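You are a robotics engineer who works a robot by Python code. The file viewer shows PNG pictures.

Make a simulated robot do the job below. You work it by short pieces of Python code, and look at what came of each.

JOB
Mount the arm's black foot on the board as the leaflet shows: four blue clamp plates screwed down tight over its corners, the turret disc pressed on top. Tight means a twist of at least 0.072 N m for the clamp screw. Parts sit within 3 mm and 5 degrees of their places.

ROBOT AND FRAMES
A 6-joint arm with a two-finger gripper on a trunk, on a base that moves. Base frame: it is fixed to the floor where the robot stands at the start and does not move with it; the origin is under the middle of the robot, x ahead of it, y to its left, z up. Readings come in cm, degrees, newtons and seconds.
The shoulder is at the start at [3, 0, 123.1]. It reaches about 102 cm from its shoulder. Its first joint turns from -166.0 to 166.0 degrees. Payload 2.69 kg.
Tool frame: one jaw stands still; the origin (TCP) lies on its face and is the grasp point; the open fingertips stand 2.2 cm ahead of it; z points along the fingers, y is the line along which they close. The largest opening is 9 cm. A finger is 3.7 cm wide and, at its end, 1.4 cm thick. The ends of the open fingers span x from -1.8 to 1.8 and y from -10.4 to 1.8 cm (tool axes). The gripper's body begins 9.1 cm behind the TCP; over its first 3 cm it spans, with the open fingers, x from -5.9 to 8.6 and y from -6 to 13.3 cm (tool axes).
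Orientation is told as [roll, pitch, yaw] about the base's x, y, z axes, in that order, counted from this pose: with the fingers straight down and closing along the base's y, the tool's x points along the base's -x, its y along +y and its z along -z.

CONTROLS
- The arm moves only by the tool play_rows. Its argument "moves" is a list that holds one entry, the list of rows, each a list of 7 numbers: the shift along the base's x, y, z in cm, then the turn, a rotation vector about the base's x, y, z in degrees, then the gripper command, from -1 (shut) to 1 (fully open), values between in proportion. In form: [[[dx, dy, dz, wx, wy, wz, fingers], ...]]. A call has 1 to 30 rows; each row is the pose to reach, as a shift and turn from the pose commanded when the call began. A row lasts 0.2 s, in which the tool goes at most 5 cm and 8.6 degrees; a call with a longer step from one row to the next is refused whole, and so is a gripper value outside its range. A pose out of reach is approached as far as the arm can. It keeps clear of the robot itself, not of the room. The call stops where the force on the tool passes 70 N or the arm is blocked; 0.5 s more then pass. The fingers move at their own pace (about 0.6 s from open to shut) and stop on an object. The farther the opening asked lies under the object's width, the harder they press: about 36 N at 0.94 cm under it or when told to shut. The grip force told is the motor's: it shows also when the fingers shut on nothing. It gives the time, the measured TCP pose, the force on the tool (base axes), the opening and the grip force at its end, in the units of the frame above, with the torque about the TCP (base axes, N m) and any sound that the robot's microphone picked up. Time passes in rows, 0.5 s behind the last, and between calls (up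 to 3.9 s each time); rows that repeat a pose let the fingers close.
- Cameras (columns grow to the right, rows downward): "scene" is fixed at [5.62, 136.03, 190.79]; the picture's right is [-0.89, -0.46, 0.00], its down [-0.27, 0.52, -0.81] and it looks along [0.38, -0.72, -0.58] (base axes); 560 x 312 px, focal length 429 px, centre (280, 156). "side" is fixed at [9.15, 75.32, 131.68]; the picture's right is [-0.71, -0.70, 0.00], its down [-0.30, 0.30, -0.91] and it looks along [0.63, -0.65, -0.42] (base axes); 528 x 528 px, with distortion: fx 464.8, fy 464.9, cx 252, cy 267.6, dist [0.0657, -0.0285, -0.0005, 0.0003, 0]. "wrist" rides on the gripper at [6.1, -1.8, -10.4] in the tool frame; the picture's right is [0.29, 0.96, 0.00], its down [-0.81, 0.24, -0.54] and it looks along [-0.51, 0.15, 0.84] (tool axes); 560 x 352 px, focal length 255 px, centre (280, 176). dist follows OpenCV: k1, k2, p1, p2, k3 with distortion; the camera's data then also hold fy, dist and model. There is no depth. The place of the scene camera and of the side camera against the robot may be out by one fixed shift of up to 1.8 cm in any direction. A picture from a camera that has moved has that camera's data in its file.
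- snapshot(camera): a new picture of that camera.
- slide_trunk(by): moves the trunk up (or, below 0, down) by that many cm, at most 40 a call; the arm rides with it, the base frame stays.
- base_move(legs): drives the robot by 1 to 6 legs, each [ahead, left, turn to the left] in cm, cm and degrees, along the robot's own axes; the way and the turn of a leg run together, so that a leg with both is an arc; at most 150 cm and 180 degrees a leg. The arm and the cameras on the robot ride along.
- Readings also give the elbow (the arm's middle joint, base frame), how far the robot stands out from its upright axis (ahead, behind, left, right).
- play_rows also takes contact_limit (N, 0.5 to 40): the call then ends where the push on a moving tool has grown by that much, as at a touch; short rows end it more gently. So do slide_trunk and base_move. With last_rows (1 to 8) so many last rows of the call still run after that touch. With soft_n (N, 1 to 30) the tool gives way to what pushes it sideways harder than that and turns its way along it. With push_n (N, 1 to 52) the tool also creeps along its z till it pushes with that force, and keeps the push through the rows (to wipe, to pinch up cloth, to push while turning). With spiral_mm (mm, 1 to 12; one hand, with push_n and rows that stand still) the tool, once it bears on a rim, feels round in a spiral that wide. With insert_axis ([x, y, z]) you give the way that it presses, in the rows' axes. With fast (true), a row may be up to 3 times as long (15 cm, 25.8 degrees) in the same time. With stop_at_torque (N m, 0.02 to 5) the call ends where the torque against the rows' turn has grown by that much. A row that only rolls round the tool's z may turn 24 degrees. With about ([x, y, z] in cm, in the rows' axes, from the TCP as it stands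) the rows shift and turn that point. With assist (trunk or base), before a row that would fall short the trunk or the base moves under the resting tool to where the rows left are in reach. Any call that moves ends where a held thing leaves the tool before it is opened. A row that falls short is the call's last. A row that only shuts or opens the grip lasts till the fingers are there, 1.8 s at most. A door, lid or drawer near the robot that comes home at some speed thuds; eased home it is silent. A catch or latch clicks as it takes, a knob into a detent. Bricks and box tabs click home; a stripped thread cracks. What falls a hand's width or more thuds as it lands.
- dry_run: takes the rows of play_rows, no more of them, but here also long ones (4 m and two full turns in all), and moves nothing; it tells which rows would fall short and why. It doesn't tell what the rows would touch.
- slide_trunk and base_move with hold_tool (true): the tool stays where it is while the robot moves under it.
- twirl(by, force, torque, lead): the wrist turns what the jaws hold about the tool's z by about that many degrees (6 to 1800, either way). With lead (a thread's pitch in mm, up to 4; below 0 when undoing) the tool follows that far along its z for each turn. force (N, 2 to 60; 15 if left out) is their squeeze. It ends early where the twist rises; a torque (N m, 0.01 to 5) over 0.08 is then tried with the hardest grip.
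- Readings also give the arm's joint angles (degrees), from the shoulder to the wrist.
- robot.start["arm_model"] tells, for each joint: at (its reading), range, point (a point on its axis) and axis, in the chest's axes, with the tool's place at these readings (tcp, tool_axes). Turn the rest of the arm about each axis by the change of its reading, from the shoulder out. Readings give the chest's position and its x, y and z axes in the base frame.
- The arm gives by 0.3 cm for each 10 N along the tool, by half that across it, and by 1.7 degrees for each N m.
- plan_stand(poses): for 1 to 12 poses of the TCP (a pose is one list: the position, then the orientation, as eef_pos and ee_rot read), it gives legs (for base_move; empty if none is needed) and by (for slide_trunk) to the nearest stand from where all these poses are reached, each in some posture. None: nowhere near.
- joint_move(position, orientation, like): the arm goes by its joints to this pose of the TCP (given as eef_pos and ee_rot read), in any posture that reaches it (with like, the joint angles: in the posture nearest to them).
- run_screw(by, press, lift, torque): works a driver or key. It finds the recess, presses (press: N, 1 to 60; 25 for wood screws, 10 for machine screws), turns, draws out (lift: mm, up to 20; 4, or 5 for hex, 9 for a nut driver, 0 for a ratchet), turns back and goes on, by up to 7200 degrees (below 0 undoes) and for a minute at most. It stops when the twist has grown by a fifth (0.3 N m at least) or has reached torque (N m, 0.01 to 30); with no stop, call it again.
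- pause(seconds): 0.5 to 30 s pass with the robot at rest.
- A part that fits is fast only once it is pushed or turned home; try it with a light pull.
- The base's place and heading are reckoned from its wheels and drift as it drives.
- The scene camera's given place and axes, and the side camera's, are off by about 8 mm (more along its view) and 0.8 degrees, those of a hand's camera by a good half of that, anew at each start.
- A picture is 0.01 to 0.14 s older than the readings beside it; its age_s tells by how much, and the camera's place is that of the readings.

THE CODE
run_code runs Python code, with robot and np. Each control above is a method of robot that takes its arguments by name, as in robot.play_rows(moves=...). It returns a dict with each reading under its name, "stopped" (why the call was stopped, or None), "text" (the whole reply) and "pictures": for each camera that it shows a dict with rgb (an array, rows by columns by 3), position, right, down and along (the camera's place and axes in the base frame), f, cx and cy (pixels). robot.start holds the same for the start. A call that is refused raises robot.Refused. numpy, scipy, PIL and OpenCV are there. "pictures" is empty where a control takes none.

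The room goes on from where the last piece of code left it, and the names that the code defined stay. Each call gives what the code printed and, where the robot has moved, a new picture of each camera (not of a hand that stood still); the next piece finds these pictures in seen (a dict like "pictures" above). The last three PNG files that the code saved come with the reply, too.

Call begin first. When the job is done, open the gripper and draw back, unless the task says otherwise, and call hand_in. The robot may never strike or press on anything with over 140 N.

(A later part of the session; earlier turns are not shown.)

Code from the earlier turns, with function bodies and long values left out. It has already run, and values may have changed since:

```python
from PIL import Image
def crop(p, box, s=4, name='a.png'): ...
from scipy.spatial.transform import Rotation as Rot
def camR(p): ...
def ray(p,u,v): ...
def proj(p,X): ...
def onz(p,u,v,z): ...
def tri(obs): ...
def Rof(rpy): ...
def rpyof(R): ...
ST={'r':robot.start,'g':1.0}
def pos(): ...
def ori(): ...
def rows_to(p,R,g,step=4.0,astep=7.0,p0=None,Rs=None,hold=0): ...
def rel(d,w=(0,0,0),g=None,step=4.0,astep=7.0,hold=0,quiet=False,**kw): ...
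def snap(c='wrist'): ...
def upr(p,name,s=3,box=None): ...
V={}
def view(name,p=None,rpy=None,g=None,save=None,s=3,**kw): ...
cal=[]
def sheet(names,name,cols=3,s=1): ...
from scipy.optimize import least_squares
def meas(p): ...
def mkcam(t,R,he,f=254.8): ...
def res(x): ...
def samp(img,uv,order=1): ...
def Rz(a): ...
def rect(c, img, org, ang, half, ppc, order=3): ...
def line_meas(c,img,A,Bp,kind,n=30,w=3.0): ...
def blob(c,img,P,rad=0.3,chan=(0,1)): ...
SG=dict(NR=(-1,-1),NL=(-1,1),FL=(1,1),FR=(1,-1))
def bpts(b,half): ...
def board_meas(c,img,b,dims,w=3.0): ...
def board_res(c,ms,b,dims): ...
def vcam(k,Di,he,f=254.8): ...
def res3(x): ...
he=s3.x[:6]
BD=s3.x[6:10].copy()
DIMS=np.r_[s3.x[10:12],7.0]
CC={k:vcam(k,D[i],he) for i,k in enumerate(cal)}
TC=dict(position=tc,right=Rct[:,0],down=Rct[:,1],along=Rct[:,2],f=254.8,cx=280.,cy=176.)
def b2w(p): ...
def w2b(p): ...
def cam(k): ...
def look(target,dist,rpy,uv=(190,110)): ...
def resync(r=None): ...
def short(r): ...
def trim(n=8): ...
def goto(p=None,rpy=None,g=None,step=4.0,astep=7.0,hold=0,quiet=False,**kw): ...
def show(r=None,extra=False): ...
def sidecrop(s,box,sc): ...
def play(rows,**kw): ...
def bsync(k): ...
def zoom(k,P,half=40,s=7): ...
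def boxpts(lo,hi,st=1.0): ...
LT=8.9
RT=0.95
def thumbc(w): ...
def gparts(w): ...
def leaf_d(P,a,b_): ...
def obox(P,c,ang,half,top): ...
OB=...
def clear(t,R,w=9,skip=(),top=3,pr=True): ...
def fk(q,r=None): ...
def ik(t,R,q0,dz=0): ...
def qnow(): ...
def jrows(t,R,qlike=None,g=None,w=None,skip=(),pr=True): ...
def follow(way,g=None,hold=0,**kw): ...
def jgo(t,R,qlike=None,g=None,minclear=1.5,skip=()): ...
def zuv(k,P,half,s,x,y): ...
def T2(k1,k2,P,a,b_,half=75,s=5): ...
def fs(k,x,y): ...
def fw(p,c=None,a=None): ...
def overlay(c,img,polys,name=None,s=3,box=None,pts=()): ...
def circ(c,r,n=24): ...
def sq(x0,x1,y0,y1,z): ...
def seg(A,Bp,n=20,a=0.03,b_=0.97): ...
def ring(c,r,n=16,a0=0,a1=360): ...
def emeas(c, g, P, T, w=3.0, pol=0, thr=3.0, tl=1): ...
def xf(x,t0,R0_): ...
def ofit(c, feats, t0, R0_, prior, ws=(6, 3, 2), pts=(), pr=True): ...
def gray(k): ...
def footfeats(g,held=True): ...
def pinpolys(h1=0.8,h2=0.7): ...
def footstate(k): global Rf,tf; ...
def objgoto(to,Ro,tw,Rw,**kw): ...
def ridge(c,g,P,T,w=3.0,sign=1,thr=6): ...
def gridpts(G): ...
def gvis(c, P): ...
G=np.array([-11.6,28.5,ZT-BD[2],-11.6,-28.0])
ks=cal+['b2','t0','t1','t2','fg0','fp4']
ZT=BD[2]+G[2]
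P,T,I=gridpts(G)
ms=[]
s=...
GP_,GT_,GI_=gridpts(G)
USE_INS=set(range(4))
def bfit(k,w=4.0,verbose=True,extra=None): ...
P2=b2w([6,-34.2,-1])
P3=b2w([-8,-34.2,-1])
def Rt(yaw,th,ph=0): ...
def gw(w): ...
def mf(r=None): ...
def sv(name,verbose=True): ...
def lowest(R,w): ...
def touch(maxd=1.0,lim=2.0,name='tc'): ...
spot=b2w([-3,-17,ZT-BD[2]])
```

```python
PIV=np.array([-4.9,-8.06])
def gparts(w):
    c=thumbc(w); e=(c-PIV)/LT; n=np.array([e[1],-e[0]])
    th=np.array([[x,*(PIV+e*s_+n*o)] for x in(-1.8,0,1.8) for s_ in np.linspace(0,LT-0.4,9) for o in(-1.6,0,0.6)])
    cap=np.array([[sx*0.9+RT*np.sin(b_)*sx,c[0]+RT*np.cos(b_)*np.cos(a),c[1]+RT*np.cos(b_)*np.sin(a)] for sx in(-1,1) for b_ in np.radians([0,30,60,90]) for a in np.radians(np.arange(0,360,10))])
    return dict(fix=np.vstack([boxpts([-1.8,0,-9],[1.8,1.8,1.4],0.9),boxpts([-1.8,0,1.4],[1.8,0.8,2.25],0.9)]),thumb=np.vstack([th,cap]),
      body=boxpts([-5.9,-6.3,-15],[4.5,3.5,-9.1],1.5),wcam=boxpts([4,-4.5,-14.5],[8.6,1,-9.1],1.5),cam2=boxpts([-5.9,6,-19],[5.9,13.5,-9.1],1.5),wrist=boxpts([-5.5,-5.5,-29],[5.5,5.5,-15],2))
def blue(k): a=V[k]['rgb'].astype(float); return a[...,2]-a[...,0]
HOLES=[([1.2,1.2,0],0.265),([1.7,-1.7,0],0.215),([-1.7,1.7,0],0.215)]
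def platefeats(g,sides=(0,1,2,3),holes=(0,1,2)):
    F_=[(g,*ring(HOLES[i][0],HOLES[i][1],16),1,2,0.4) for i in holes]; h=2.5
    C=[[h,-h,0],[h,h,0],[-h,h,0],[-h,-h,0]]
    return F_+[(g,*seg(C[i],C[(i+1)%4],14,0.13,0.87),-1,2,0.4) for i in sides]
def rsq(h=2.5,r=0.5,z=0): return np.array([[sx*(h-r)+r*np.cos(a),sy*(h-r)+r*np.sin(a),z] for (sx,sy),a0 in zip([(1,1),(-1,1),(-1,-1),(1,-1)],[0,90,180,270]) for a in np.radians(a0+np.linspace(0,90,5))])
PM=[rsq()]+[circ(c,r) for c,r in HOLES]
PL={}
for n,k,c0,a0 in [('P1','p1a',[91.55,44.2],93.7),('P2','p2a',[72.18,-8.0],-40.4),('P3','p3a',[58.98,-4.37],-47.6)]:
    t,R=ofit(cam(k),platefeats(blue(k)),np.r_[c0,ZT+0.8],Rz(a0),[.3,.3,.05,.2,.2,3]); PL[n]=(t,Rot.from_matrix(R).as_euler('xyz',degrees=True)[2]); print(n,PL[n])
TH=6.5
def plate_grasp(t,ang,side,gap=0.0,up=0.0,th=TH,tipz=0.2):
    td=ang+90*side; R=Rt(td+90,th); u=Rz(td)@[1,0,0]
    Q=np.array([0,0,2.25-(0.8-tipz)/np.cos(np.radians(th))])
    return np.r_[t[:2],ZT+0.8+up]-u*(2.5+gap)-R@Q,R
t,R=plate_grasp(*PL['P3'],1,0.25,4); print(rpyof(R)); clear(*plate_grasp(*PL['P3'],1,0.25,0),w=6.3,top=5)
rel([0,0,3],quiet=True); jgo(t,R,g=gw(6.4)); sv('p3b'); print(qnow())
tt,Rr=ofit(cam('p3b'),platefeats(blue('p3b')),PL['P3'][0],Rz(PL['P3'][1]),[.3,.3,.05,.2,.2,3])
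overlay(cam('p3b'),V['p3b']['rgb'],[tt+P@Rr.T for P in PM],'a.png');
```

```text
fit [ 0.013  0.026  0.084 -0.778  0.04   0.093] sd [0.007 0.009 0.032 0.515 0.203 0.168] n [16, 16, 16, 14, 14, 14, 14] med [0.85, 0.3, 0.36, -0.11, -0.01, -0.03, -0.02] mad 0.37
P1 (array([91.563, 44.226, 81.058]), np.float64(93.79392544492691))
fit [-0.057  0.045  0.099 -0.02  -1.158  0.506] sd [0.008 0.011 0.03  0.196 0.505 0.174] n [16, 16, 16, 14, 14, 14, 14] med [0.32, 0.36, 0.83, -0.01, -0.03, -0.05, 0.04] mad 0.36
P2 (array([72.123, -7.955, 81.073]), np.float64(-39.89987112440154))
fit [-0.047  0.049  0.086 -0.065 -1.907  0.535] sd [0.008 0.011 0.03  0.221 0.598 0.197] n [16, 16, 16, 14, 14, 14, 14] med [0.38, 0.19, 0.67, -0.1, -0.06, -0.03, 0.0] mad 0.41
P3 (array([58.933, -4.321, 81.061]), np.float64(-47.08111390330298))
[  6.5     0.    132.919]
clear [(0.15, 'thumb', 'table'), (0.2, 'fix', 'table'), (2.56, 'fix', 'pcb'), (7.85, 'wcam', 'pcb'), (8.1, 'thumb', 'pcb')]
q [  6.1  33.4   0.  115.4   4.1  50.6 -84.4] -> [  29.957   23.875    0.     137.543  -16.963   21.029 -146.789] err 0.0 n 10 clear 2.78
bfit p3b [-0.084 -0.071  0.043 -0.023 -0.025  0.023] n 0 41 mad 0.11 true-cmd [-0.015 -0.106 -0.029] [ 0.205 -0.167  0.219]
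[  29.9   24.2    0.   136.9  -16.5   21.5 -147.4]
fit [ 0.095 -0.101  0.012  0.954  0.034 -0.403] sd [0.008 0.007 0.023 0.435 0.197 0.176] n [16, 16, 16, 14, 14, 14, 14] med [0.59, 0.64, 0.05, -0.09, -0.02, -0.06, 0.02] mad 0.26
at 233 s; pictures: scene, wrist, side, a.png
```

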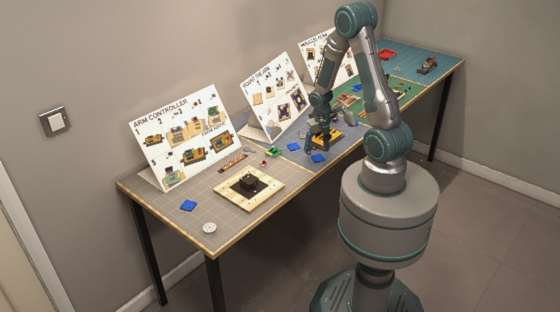

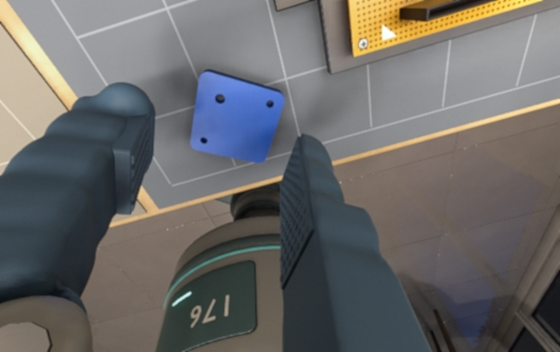

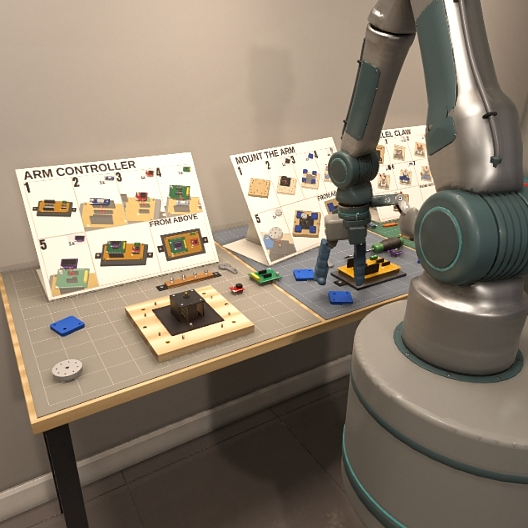

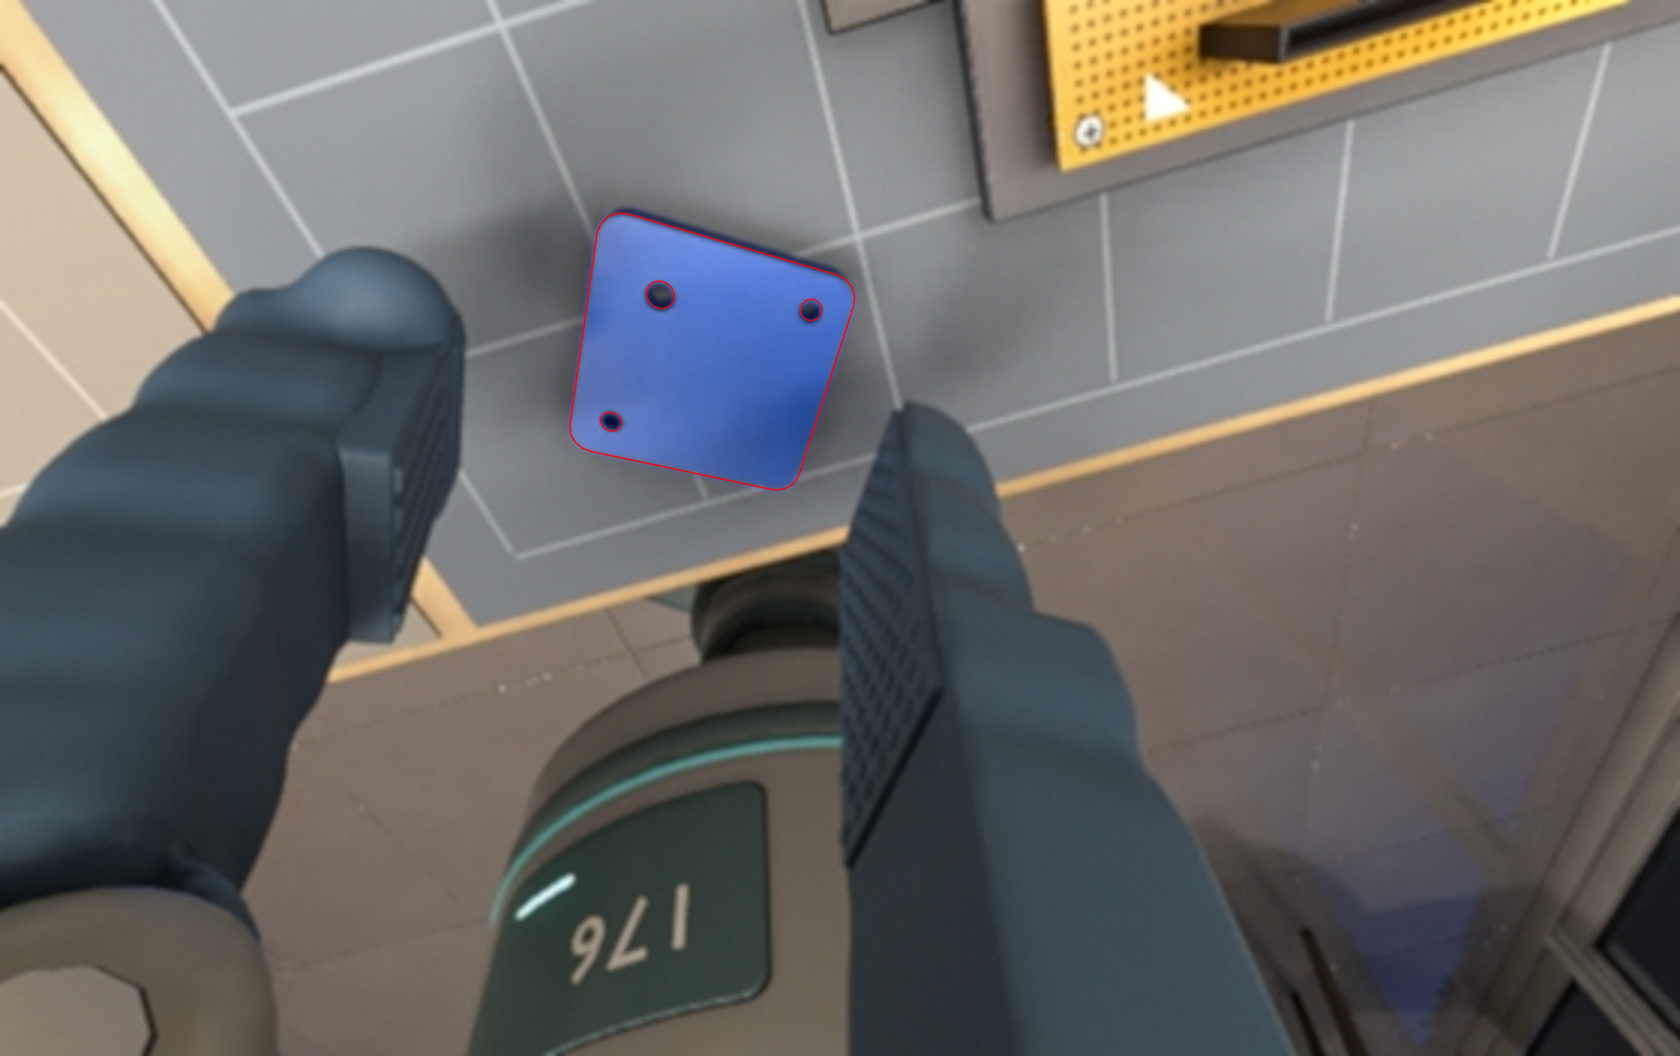

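```python
def ofit(c,feats,t0,R0_,prior,ws=(6,3,2),pts=(),pr=True):
    x=np.zeros(6); prior=np.array(prior,float)
    for w in ws:
        t,R=xf(x,t0,R0_); ms=[]
        for g,P,T,pol,thr,sg in feats:
            uv,nn=emeas(c,g,t+P@R.T,T@R.T,w,pol,thr); ok=~np.isnan(uv[:,0]); ms.append((P[ok],uv[ok],nn[ok],sg))
        def f(x):
            t,R=xf(x,t0,R0_)
            e=np.concatenate([((proj(c,t+P@R.T)-uv)*nn).sum(1)/sg for P,uv,nn,sg in ms if len(P)]+[(proj(c,t+R@np.array(P))[0]-uv)/sg for P,uv,sg in pts]+[np.zeros(1)])
            k=4.0 if w>=5 else 1.5
            return np.r_[np.sign(e)*k*np.sqrt(np.log1p((e/k)**2)),x/prior]
        s=least_squares(f,x); x=s.x
    t,R=xf(x,t0,R0_)
    if pr: print('fit',x,'n',[len(m[0]) for m in ms],'med',[round(float(np.median(((proj(c,t+P@R.T)-uv)*nn).sum(1))),2) for P,uv,nn,sg in ms if len(P)],'mad',round(float(np.median(abs(s.fun))),2))
    return t,R
def platefit(c,k,t,R,prior,ws=(6,3,2),sides=None,holes=(0,1,2),pr=True):
    cl=R.T@(c['position']-t); vis=[i for i,d in enumerate([cl[0],cl[1],-cl[0],-cl[1]]) if d<2.7 and (sides is None or i in sides)]
    a=V[k]['rgb'].astype(float); gb=a[...,2]-0.6*a[...,0]
    return ofit(c,platefeats(gb,(),holes)+platefeats(blue(k),vis,()),t,R,prior,ws,pr=pr)
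def replate(n,k):
    t,R=platefit(cam(k),k,np.r_[PL[n][0][:2],ZT+0.8],Rz(PL[n][1]),[.3,.3,.01,.05,.05,3]); PL[n]=(t,Rot.from_matrix(R).as_euler('xyz',degrees=True)[2]); print(n,PL[n])
def pick_plate(n,side,tipz=0.17):
    goto(*plate_grasp(*PL[n],side,0.25,1.0,tipz=tipz),g=gw(6.2),step=1,quiet=True); sv(n+'c'); replate(n,n+'c')
    r=goto(*plate_grasp(*PL[n],side,0.2,0.0,tipz=tipz),step=0.2,contact_limit=3,hold=1)
    sv(n+'d'); t,R=plate_grasp(*PL[n],side,0.0,0.0,tipz=tipz); print('off',R.T@(ST['cp']-t))
    goto(t,R,g=gw(5.6),hold=1,quiet=True)
    for w in [5.2,4.8,4.3]:
        rel([0,0,0],g=gw(w),hold=2,quiet=True); print(w,ST['r']['grip_width'],ST['r']['grip_force'],mf())
    sv(n+'e'); rel([0,0,1.0],step=0.25); sv(n+'f')
    k=n+'e'; t0=V[k]['Rt'].T@(np.r_[PL[n][0][:2],ZT+0.8]-V[k]['t']); R0_=V[k]['Rt'].T@Rz(PL[n][1])
    return t0,R0_
replate('P3','p3b')
tp0,Rp0=pick_plate('P3',1)
for k in ['P3e','P3f']: tp_,Rp_=platefit(TC,k,tp0,Rp0,[.3,.3,.15,3,1,2],sides=(0,2))
overlay(TC,V['P3f']['rgb'],[tp_+P@Rp_.T for P in PM],'a.png',5,(100,50,380,250));
```

```text
fit [ 0.051 -0.05   0.009  0.005  0.003 -0.36 ] n [16, 16, 16, 14, 14, 14] med [0.17, 0.37, 0.31, -0.26, -0.08, -0.2] mad 0.55
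P3 (array([58.984, -4.372, 80.983]), np.float64(-47.4407359077326))
bfit P3c [-0.023 -0.054  0.032 -0.031 -0.008 -0.008] n 0 30 mad 0.05 true-cmd [-0.084  0.007 -0.071] [-0.074  0.013 -0.069]
fit [ 0.004 -0.002  0.01   0.002 -0.001  0.004] n [16, 16, 16, 14, 14, 14] med [-0.05, 0.23, 0.28, -0.23, -0.04, -0.13] mad 0.4
P3 (array([58.988, -4.374, 80.984]), np.float64(-47.436808110854805))
t 235.5 pos [57.15, -6.18, 82.66] rot [6.6, 0.0, 132.5] F [-1.2, 0.1, 0.1] T [-0.02, 0.02, -0.03] w 6.18 gf 0.0 stop None
bfit P3d [-0.049 -0.018  0.022 -0.043 -0.02  -0.002] n 0 27 mad 0.07 true-cmd [ 0.009 -0.079  0.081] [-0.091 -0.036 -0.07 ]
off [ 0.064  0.254 -0.053]
5.2 5.16 0.6 [0.19 0.52 0.93]
4.8 4.93 5.7 [-0.14 -0.13  0.7 ]
4.3 4.89 20.2 [-0.27 -0.13  1.12]
bfit P3e [-0.071 -0.056  0.041 -0.075  0.023  0.009] n 0 27 mad 0.06 true-cmd [0.017 0.053 0.014] [ 0.24   0.104 -0.104]
t 239.9 pos [57.31, -5.84, 83.52] rot [6.4, -0.2, 132.4] F [0.2, -0.3, 0.1] T [0.03, -0.01, -0.07] w 4.89 gf 20.5 stop None
bfit P3f [-0.069 -0.03   0.046 -0.029  0.001  0.082] n 0 30 mad 0.04 true-cmd [ 0.002  0.009 -0.042] [-0.053  0.057 -0.042]
fit [ 0.015  0.014 -0.028 -0.071 -0.319  0.243] n [16, 16, 16, 14] med [-0.12, 0.2, 0.33, -0.05] mad 0.33
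fit [ 0.011  0.013 -0.022 -0.021 -0.179  0.235] n [16, 16, 16, 14] med [-0.09, 0.15, 0.33, -0.04] mad 0.27
at 240 s; pictures: scene, wrist, side, a.png
```

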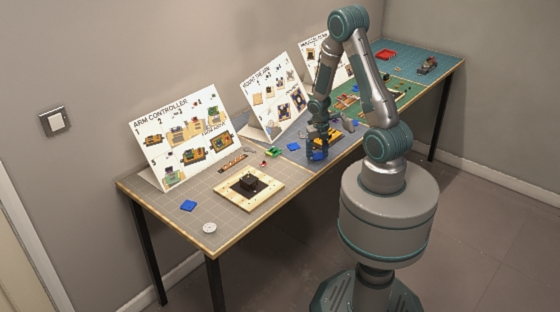

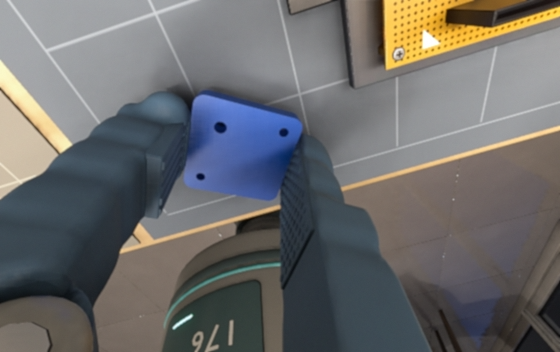

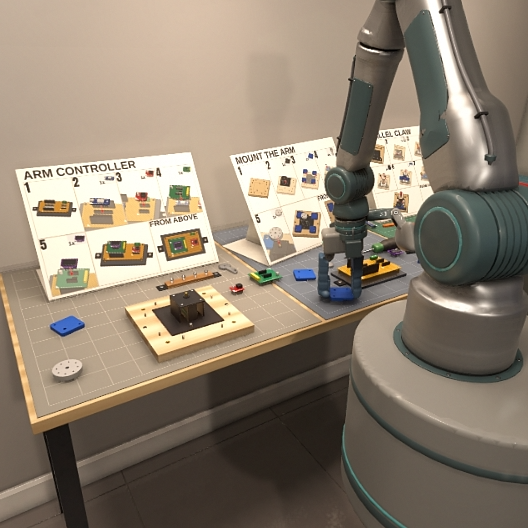

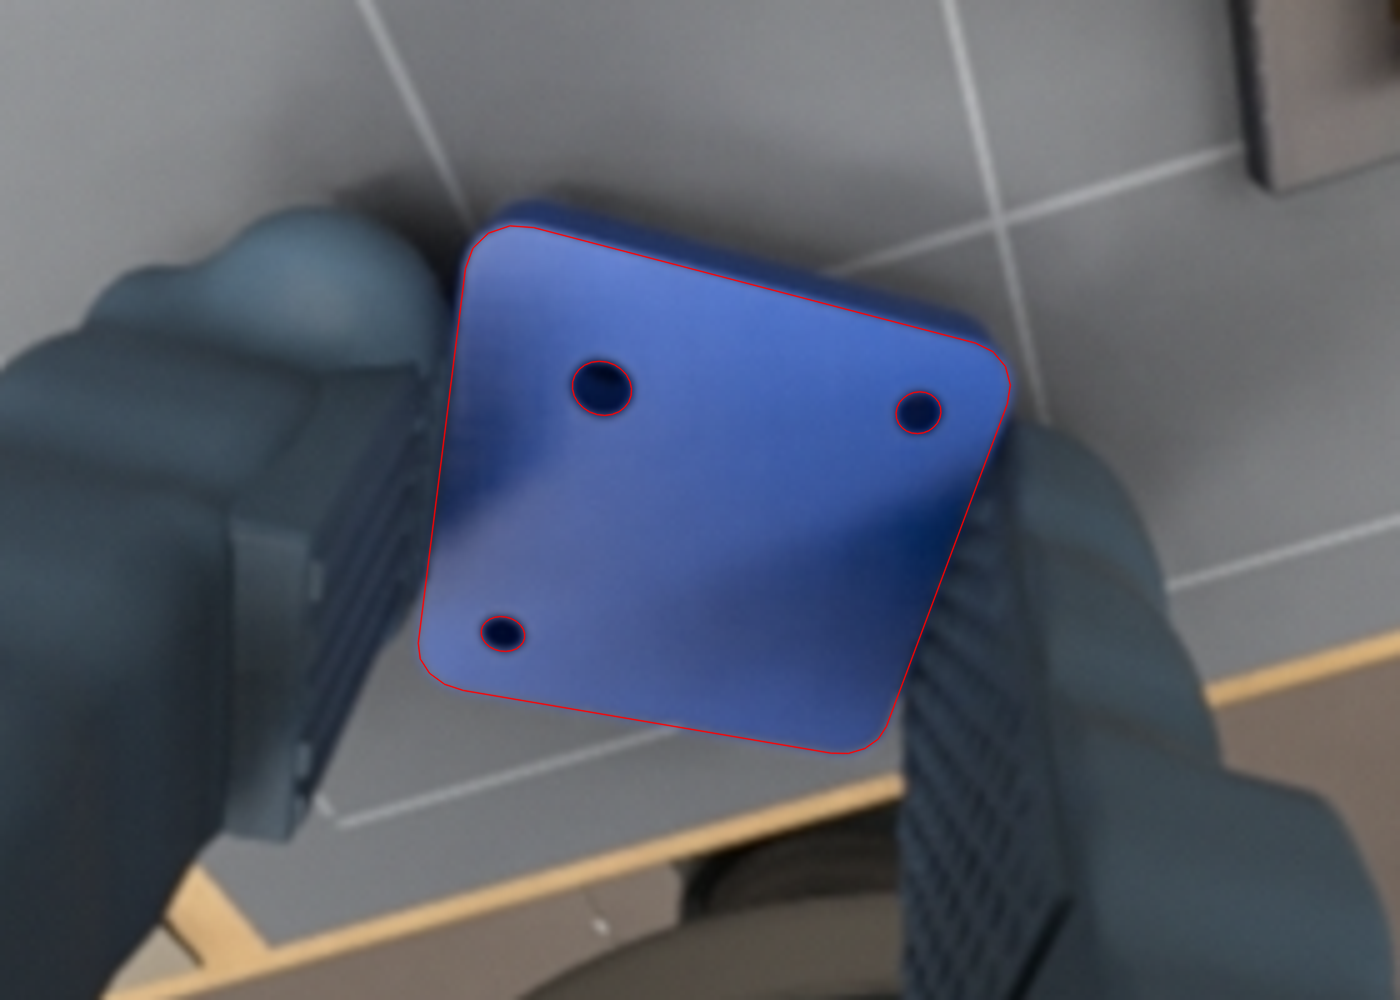

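```python
CORN=dict(FL=0,NL=90,NR=180,FR=-90)
def ptarget(cn,h): return b2w([5.8*SG[cn][0],5.8*SG[cn][1],0.8+h]),Rz(BD[3]+CORN[cn])
def pstate(k,cn,refit=True,pr=True):
    global tp_,Rp_
    if refit: tp_,Rp_=platefit(TC,k,tp_,Rp0,[.1,.1,.01,.15,.15,1],ws=(3,2),sides=HS,pr=pr)
    tw,Rw=V[k]['t']+V[k]['Rt']@tp_,V[k]['Rt']@Rp_; t,R=ptarget(cn,0)
    e=w2b(tw)-w2b(t); a=Rot.from_matrix(R.T@Rw).as_euler('xyz',degrees=True)
    if pr: print('plate err',e,a)
    return e,a
def plate_over(cn,h=0.95):
    t,R=ptarget(cn,h+1.5); objgoto(tp_,Rp_,t,R,step=1.5,hold=1,quiet=True); sv('pl'); pstate('pl',cn)
    for i in range(5):
        objgoto(tp_,Rp_,*ptarget(cn,h),step=0.5,hold=1,quiet=True); sv('pl',i==0); e,a=pstate('pl',cn,pr=False); print(e,a)
        if abs(e[:2]).max()<0.018 and abs(a[2])<0.2: break
HS=(0,2)
rel([0,0,9],step=2,quiet=True)
t,R=ptarget('FR',7); Rw=R@Rp_.T
jgo(t-Rw@tp_,Rw)
plate_over('FR')
def pview(k,name='a.png',s=4,box=(60,0,480,260)):
    overlay(cam(k),V[k]['rgb'],pinpolys(0.8,0.75)+[V[k]['t']+(tp_+P@Rp_.T)@V[k]['Rt'].T for P in PM],name,s,box)
pview('pl')
```

```text
q [  29.2   15.5    0.   135.5  -11.5   31.8 -151.6] -> [ -5.887  32.911   0.    106.598   3.309  46.434 -71.478] err 0.0 n 12 clear 3.21
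bfit pl [-0.027 -0.028  0.038  0.023  0.09   0.126] n 56 56 mad 0.2 true-cmd [ 0.011 -0.02   0.035] [-0.097  0.305 -0.012]
fit [ 0.011  0.002 -0.002 -0.063 -0.079  0.321] n [16, 16, 16, 14] med [-0.15, 0.11, 0.33, -0.18] mad 0.45
plate err [ 0.007 -0.033  2.476] [-0.31  -0.283 -0.085]
bfit pl [-0.046 -0.004 -0.026 -0.069  0.095  0.019] n 56 51 mad 0.26 true-cmd [ 0.092 -0.009 -0.08 ] [ 0.042  0.089 -0.119]
[0.088 0.011 0.868] [-0.093  0.015 -0.156]
[0.024 0.026 1.017] [0.26  0.32  0.344]
[-0.03  -0.011  0.918] [ 0.149 -0.44  -0.17 ]
[-0.015 -0.057  0.959] [-0.289 -0.074 -0.14 ]
[-0.009  0.097  0.968] [0.051 0.244 0.34 ]
at 250 s; pictures: scene, wrist, side, a.png
```

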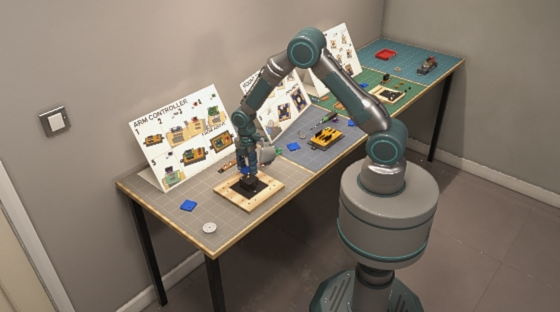

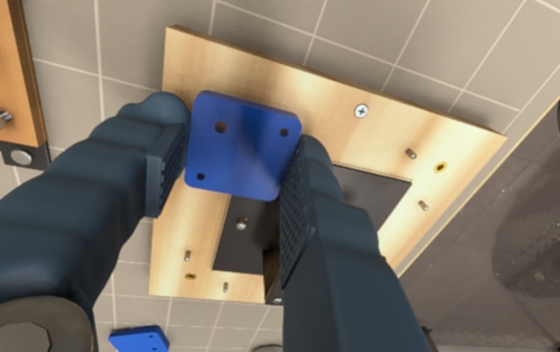

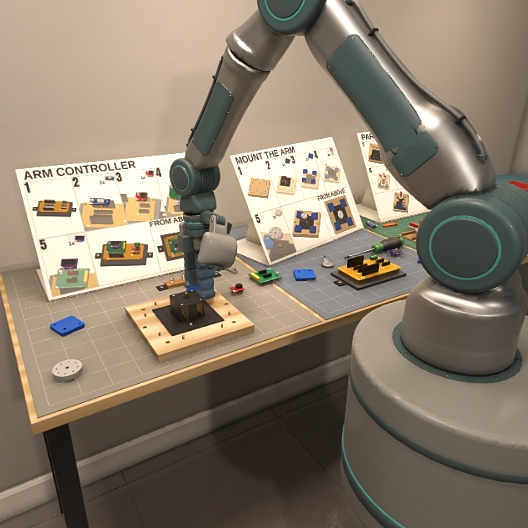

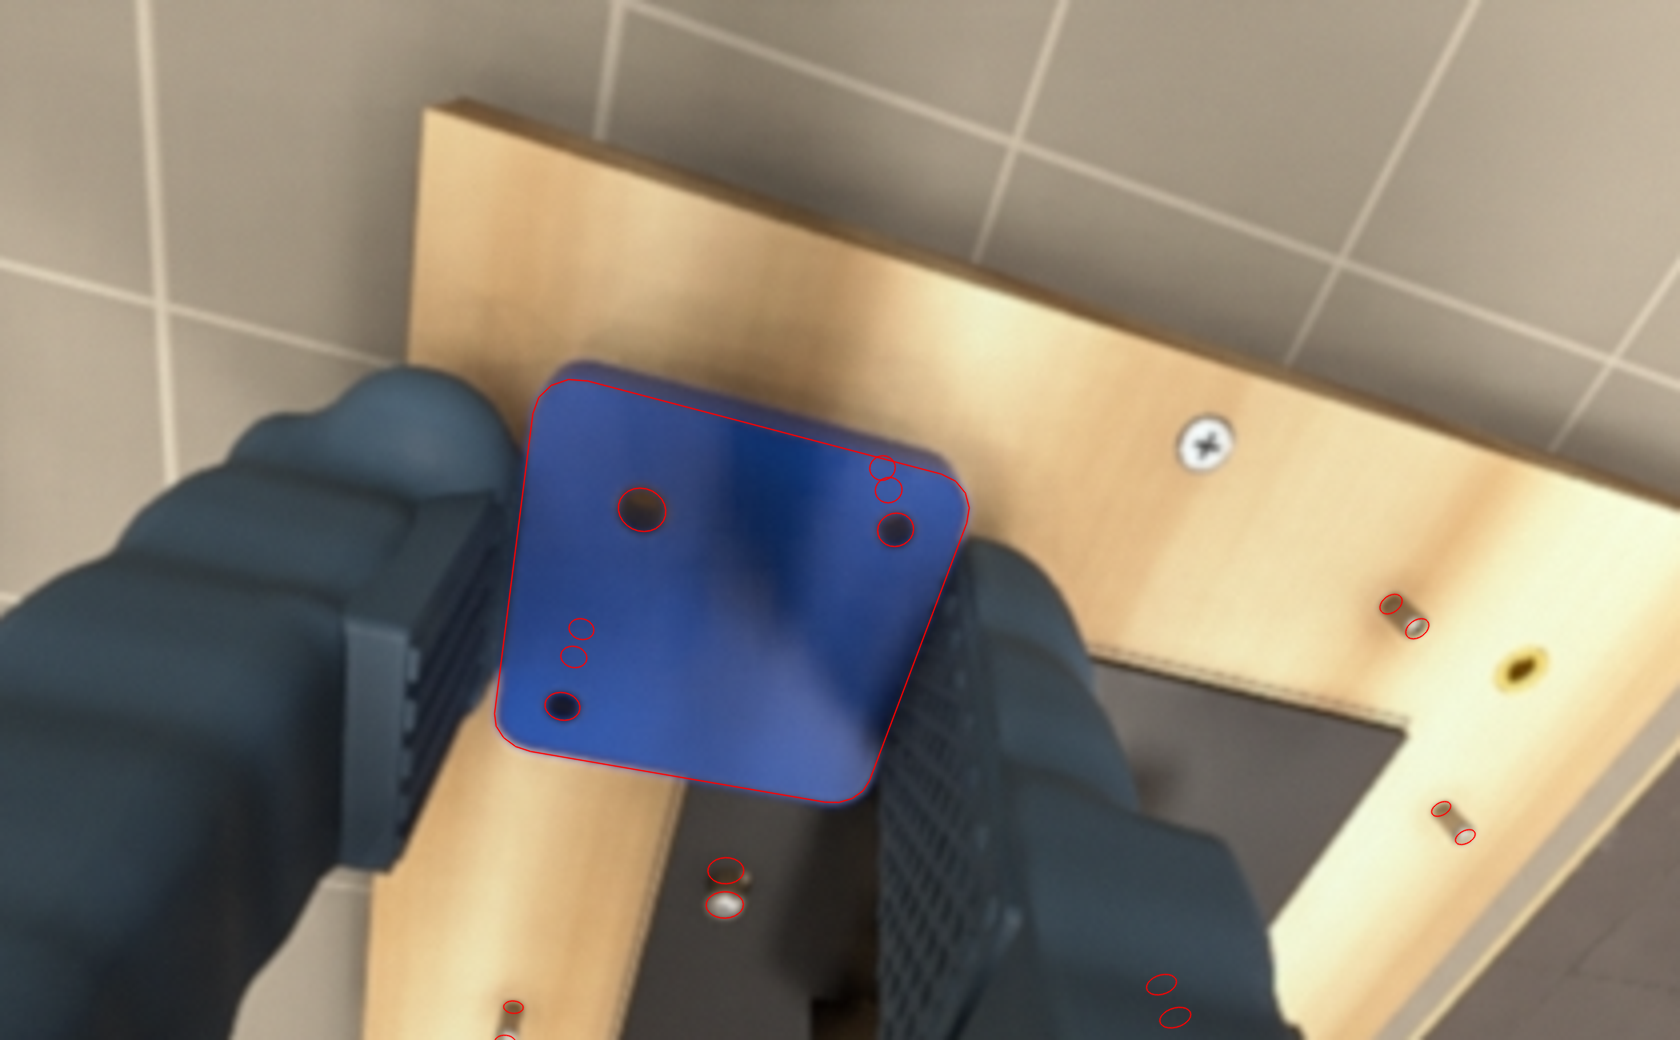

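```python
def nudge(d,w=(0,0,0),hold=1): 
    return play([[*map(float,d),*map(float,w),ST['g']]]*(1+hold))
e,a=pstate('pl','FR',False)
for i in range(8):
    d=-0.7*(e-[0,0,0.95]); nudge(Rz(BD[3])@d); sv('pl',False); e,a=pstate('pl','FR',False,False); print(d,'->',e,a)
    if abs(e[:2]).max()<0.015: break
```

```text
plate err [-0.009  0.097  0.968] [0.051 0.244 0.34 ]
[ 0.006 -0.068 -0.013] -> [ 0.007 -0.047  0.879] [-0.     0.226  0.327]
[-0.005  0.033  0.05 ] -> [ 0.004 -0.046  0.978] [0.048 0.227 0.347]
[-0.003  0.032 -0.019] -> [ 0.002 -0.053  0.969] [0.041 0.226 0.342]
[-0.001  0.037 -0.014] -> [0.01  0.086 0.932] [0.031 0.198 0.366]
[-0.007 -0.061  0.013] -> [0.014 0.071 0.941] [0.041 0.218 0.343]
[-0.01  -0.05   0.006] -> [0.015 0.073 0.942] [0.042 0.219 0.347]
[-0.011 -0.051  0.005] -> [ 0.091 -0.03   1.011] [0.026 0.246 0.335]
[-0.064  0.021 -0.043] -> [-0.048 -0.048  0.895] [0.046 0.215 0.344]
at 254 s; pictures: scene, wrist, side
```

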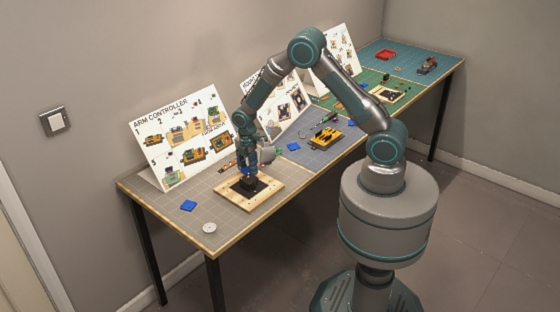

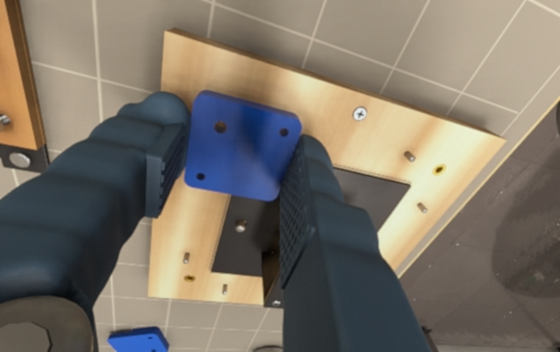

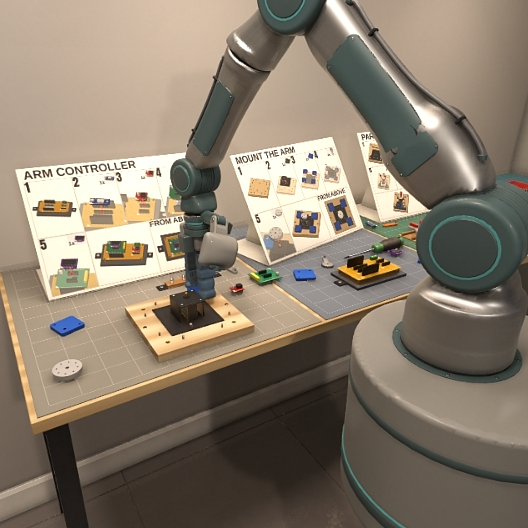

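```python
d=Rz(BD[3])@[0.03,0.03,0]
r=play([[float(d[0]),float(d[1]),-0.06*i,0,0,0,ST['g']] for i in range(1,19)],contact_limit=3.5); show()
rel([0,0,0],hold=3); sv('pl'); e,a=pstate('pl','FR')
pview('pl')
```

```text
t 256.3 pos [77.54, 19.61, 84.99] rot [6.3, -0.6, 75.4] F [-0.4, -0.6, 0.1] T [0.02, -0.02, -0.03] w 4.89 gf 19.3 stop stopped in row 7: the force on the tool changed by as much as was asked; the commanded pose now lies on the row's line, as far along as the tool got
   | stopped in row 7: the force on the tool changed by as much as was asked; the commanded pose now lies on the row's line, as far along as the tool got
t 257.2 pos [77.55, 19.6, 84.99] rot [6.3, -0.6, 75.4] F [1.0, -0.6, -0.8] T [-0.01, 0.02, 0.0] w 4.89 gf 20.2 stop None
   | mean force: [0.21, -0.16, 0.02]
bfit pl [ 0.015 -0.1   -0.007 -0.096  0.057  0.051] n 54 49 mad 0.23 true-cmd [-0.024  0.038  0.058] [-0.155  0.049  0.076]
fit [ 0.001  0.    -0.001 -0.065 -0.086  0.395] n [16, 16, 16, 14] med [-0.21, 0.16, 0.35, -0.1] mad 0.54
plate err [ 0.012 -0.062  0.715] [0.038 0.233 0.272]
at 257 s; pictures: scene, wrist, side, a.png
```

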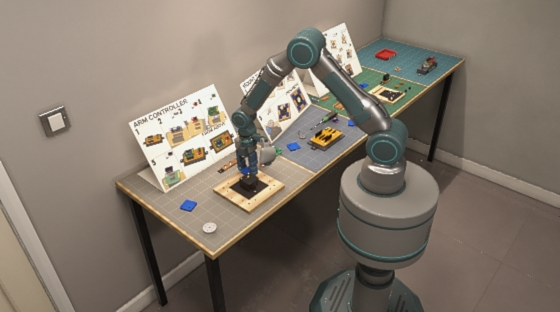

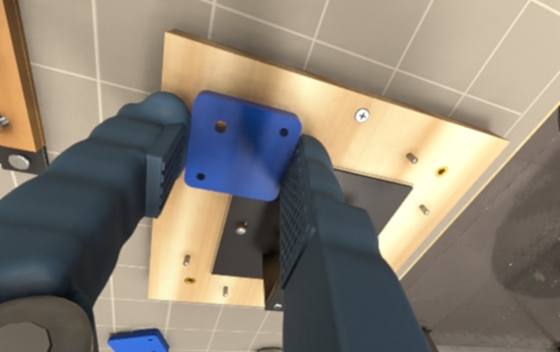

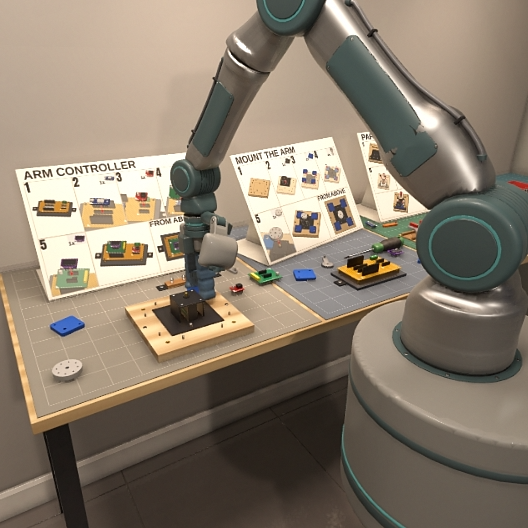

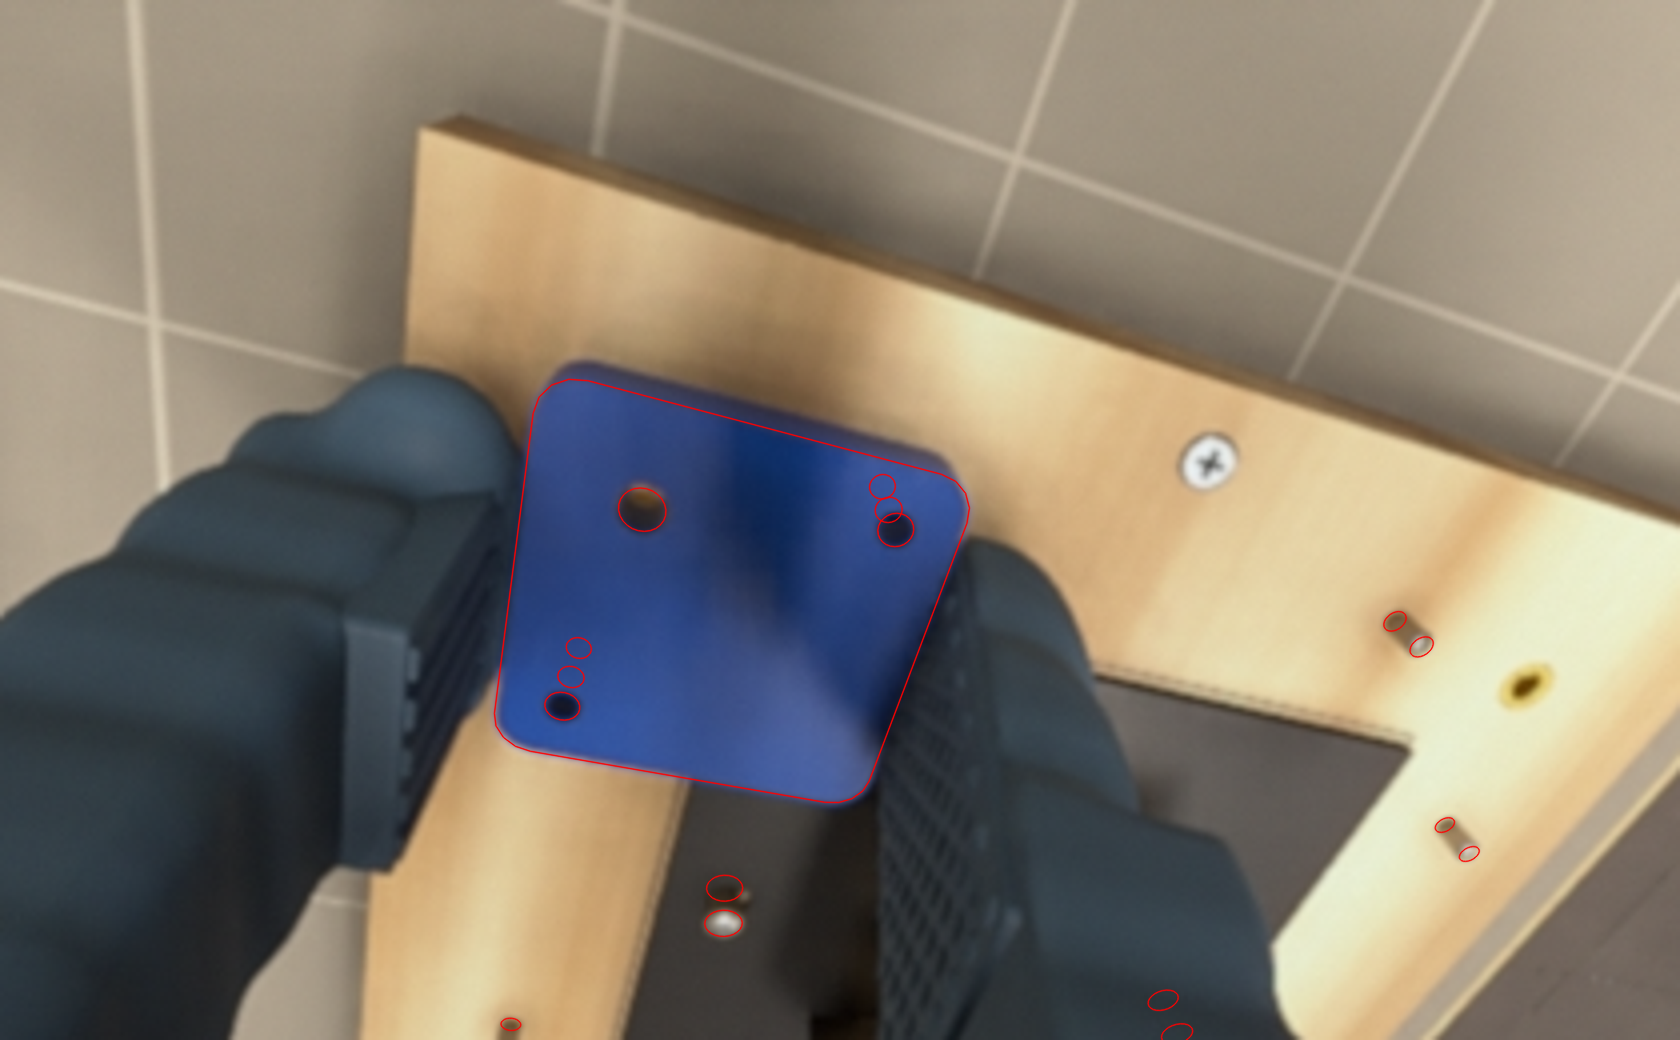

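```python
def seat(cn,maxit=12,fz=2.5):
    e,a=pstate('pl',cn,False,False)
    for i in range(maxit):
        F=mf()@Rz(BD[3]); d=np.zeros(3)
        if e[2]>0.55: d[:2]=-np.clip(e[:2],-0.08,0.08)*0.8
        else: d[:2]=np.clip(F[:2]*0.012,-0.04,0.04)
        d[2]=-np.clip((fz+1-F[2])*0.03,-0.05,0.12)
        nudge(Rz(BD[3])@d,hold=2); sv('pl',False); e,a=pstate('pl',cn,False,False); print(d,'->',e,a,mf()@Rz(BD[3]),ST['r']['ft_torque'])
        if e[2]<0.12 and mf()[2]>fz: break
    return e
seat('FR')
pview('pl')
```

```text
[-0.01   0.049 -0.104] -> [-0.025  0.002  0.581] [0.076 0.224 0.264] [ 0.867  0.089 -0.13 ] [-0.03, 0.0, 0.02]
[ 0.02  -0.002 -0.109] -> [-0.024 -0.024  0.436] [0.017 0.215 0.266] [ 0.29   0.461 -0.17 ] [-0.03, 0.05, 0.01]
[ 0.003  0.006 -0.11 ] -> [-0.022 -0.037  0.41 ] [0.034 0.243 0.275] [-0.053  0.234 -0.31 ] [0.04, 0.03, 0.02]
[-0.001  0.003 -0.114] -> [-0.029 -0.037  0.259] [0.146 0.277 0.253] [1.641 0.484 0.03 ] [0.04, -0.04, -0.01]
[ 0.02   0.006 -0.104] -> [-0.025 -0.035  0.153] [0.039 0.236 0.261] [1.007 1.297 0.41 ] [0.02, 0.0, -0.01]
[ 0.012  0.016 -0.093] -> [-0.024 -0.035  0.148] [0.023 0.247 0.266] [0.185 0.889 3.14 ] [0.05, -0.03, 0.0]
[ 0.002  0.011 -0.011] -> [-0.024 -0.035  0.146] [0.004 0.245 0.27 ] [-0.827  0.492  3.48 ] [0.06, -0.02, 0.0]
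[-0.01   0.006 -0.001] -> [-0.023  0.008  0.149] [-0.01   0.141  0.306] [-0.425 -1.306  3.99 ] [-0.03, 0.05, 0.0]
[-0.005 -0.016  0.015] -> [-0.025  0.012  0.152] [0.089 0.158 0.291] [ 1.452 -1.235  3.38 ] [-0.04, -0.02, -0.01]
[ 0.017 -0.015 -0.004] -> [-0.025  0.013  0.152] [0.093 0.164 0.285] [ 1.37  -1.277  3.49 ] [-0.06, -0.02, -0.01]
[ 0.016 -0.015 -0.   ] -> [-0.024  0.014  0.154] [0.097 0.157 0.282] [ 2.325 -1.362  3.47 ] [-0.02, -0.01, -0.04]
[ 0.028 -0.016 -0.001] -> [-0.026  0.012  0.146] [0.019 0.248 0.273] [-0.313  0.278  3.77 ] [0.05, 0.04, 0.01]
at 266 s; pictures: scene, wrist, side, a.png
```

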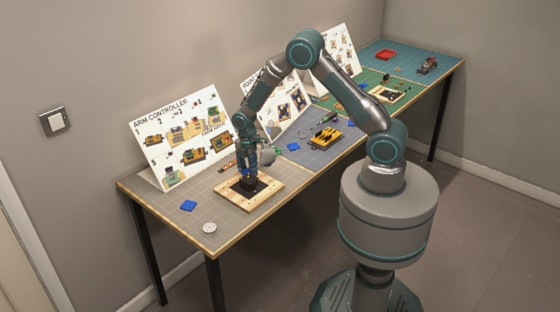

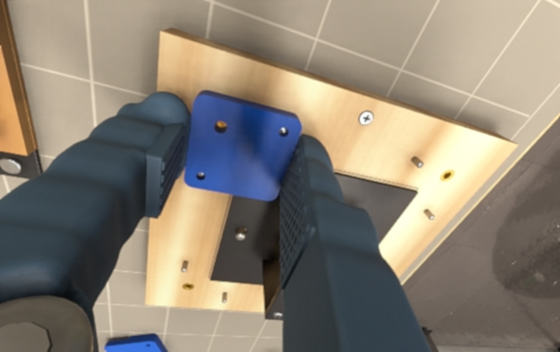

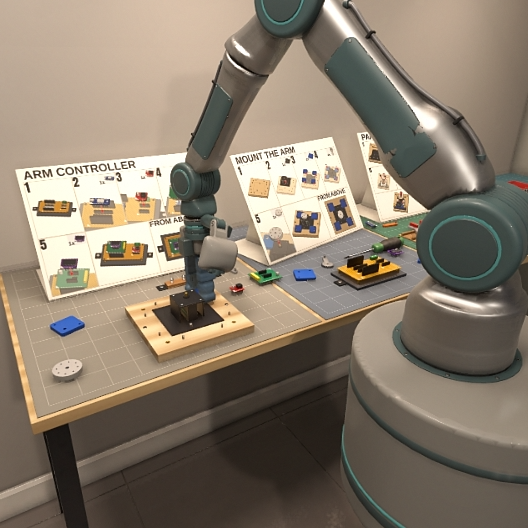

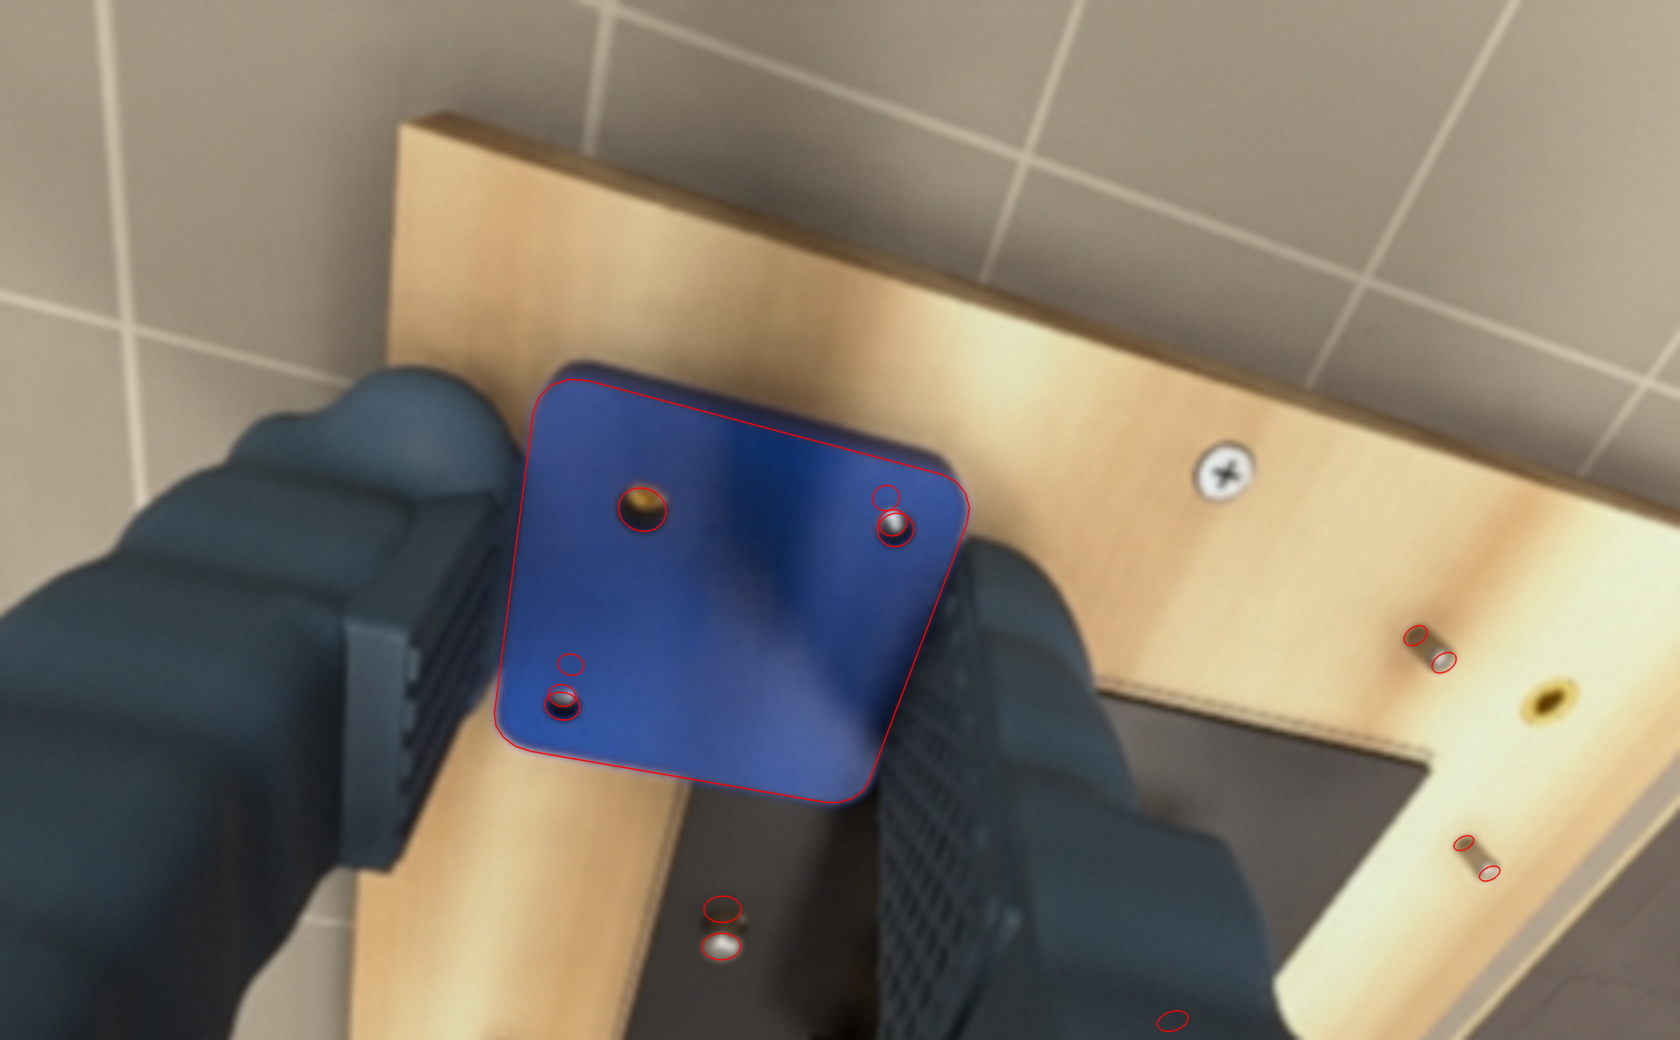

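```python
def release_plate():
    nudge([0,0,0.08],hold=0); rel([0,0,0],g=gw(5.2),hold=2,quiet=True); rel([0,0,0],g=gw(6.0),hold=1,quiet=True)
    u=ST['cR']@[0,1,0]; u[2]=0; rel(0.25*u+[0,0,0.05],quiet=True); rel([0,0,1.5],step=0.5,quiet=True); rel([0,0,5],step=2)
release_plate()
USE_INS.discard(3)
OB['pFR']=lambda P:obox(P,b2w([5.8,-5.8,0]),BD[3],np.array([2.5,2.5]),BD[2]+1.0)
t=look(b2w([5.8,-5.8,0.5]),19,Rof([0,0,0]) is None or [0,-20,60],(190,170)); clear(t,[0,-20,60])
jgo(t,[0,-20,60],g=1); sv('pv1'); print(qnow())
tt,Rr=platefit(cam('pv1'),'pv1',*ptarget('FR',0.15),[.1,.1,.2,3,3,1]); print(w2b(tt))
overlay(cam('pv1'),V['pv1']['rgb'],[],'a.png',6,(70,90,300,260));
```

```text
t 269.9 pos [77.18, 20.02, 91.09] rot [6.4, -0.3, 75.4] F [0.2, -0.6, -0.2] T [0.01, 0.02, 0.02] w 6.0 gf 0.1 stop None
clear [(1.71, 'fix', 'board'), (3.24, 'fix', 'table'), (3.95, 'thumb', 'red')]
q [ -5.9  32.6   0.  107.6   3.7  45.5 -72.2] -> [   5.648   29.579    0.     130.307   58.909   21.347 -121.226] err 0.0 n 8 clear 0.91
Traceback (most recent call last):
  File "code46", line 9, in <module>
    jgo(t,[0,-20,60],g=1); sv('pv1'); print(qnow())
    ~~~^^^^^^^^^^^^^^^^^^
  File "code25", line 25, in jgo
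    assert cl>minclear and e<0.05
           ^^^^^^^^^^^^^^^^^^^^^^
AssertionError
at 270 s; pictures: scene, wrist, side
```

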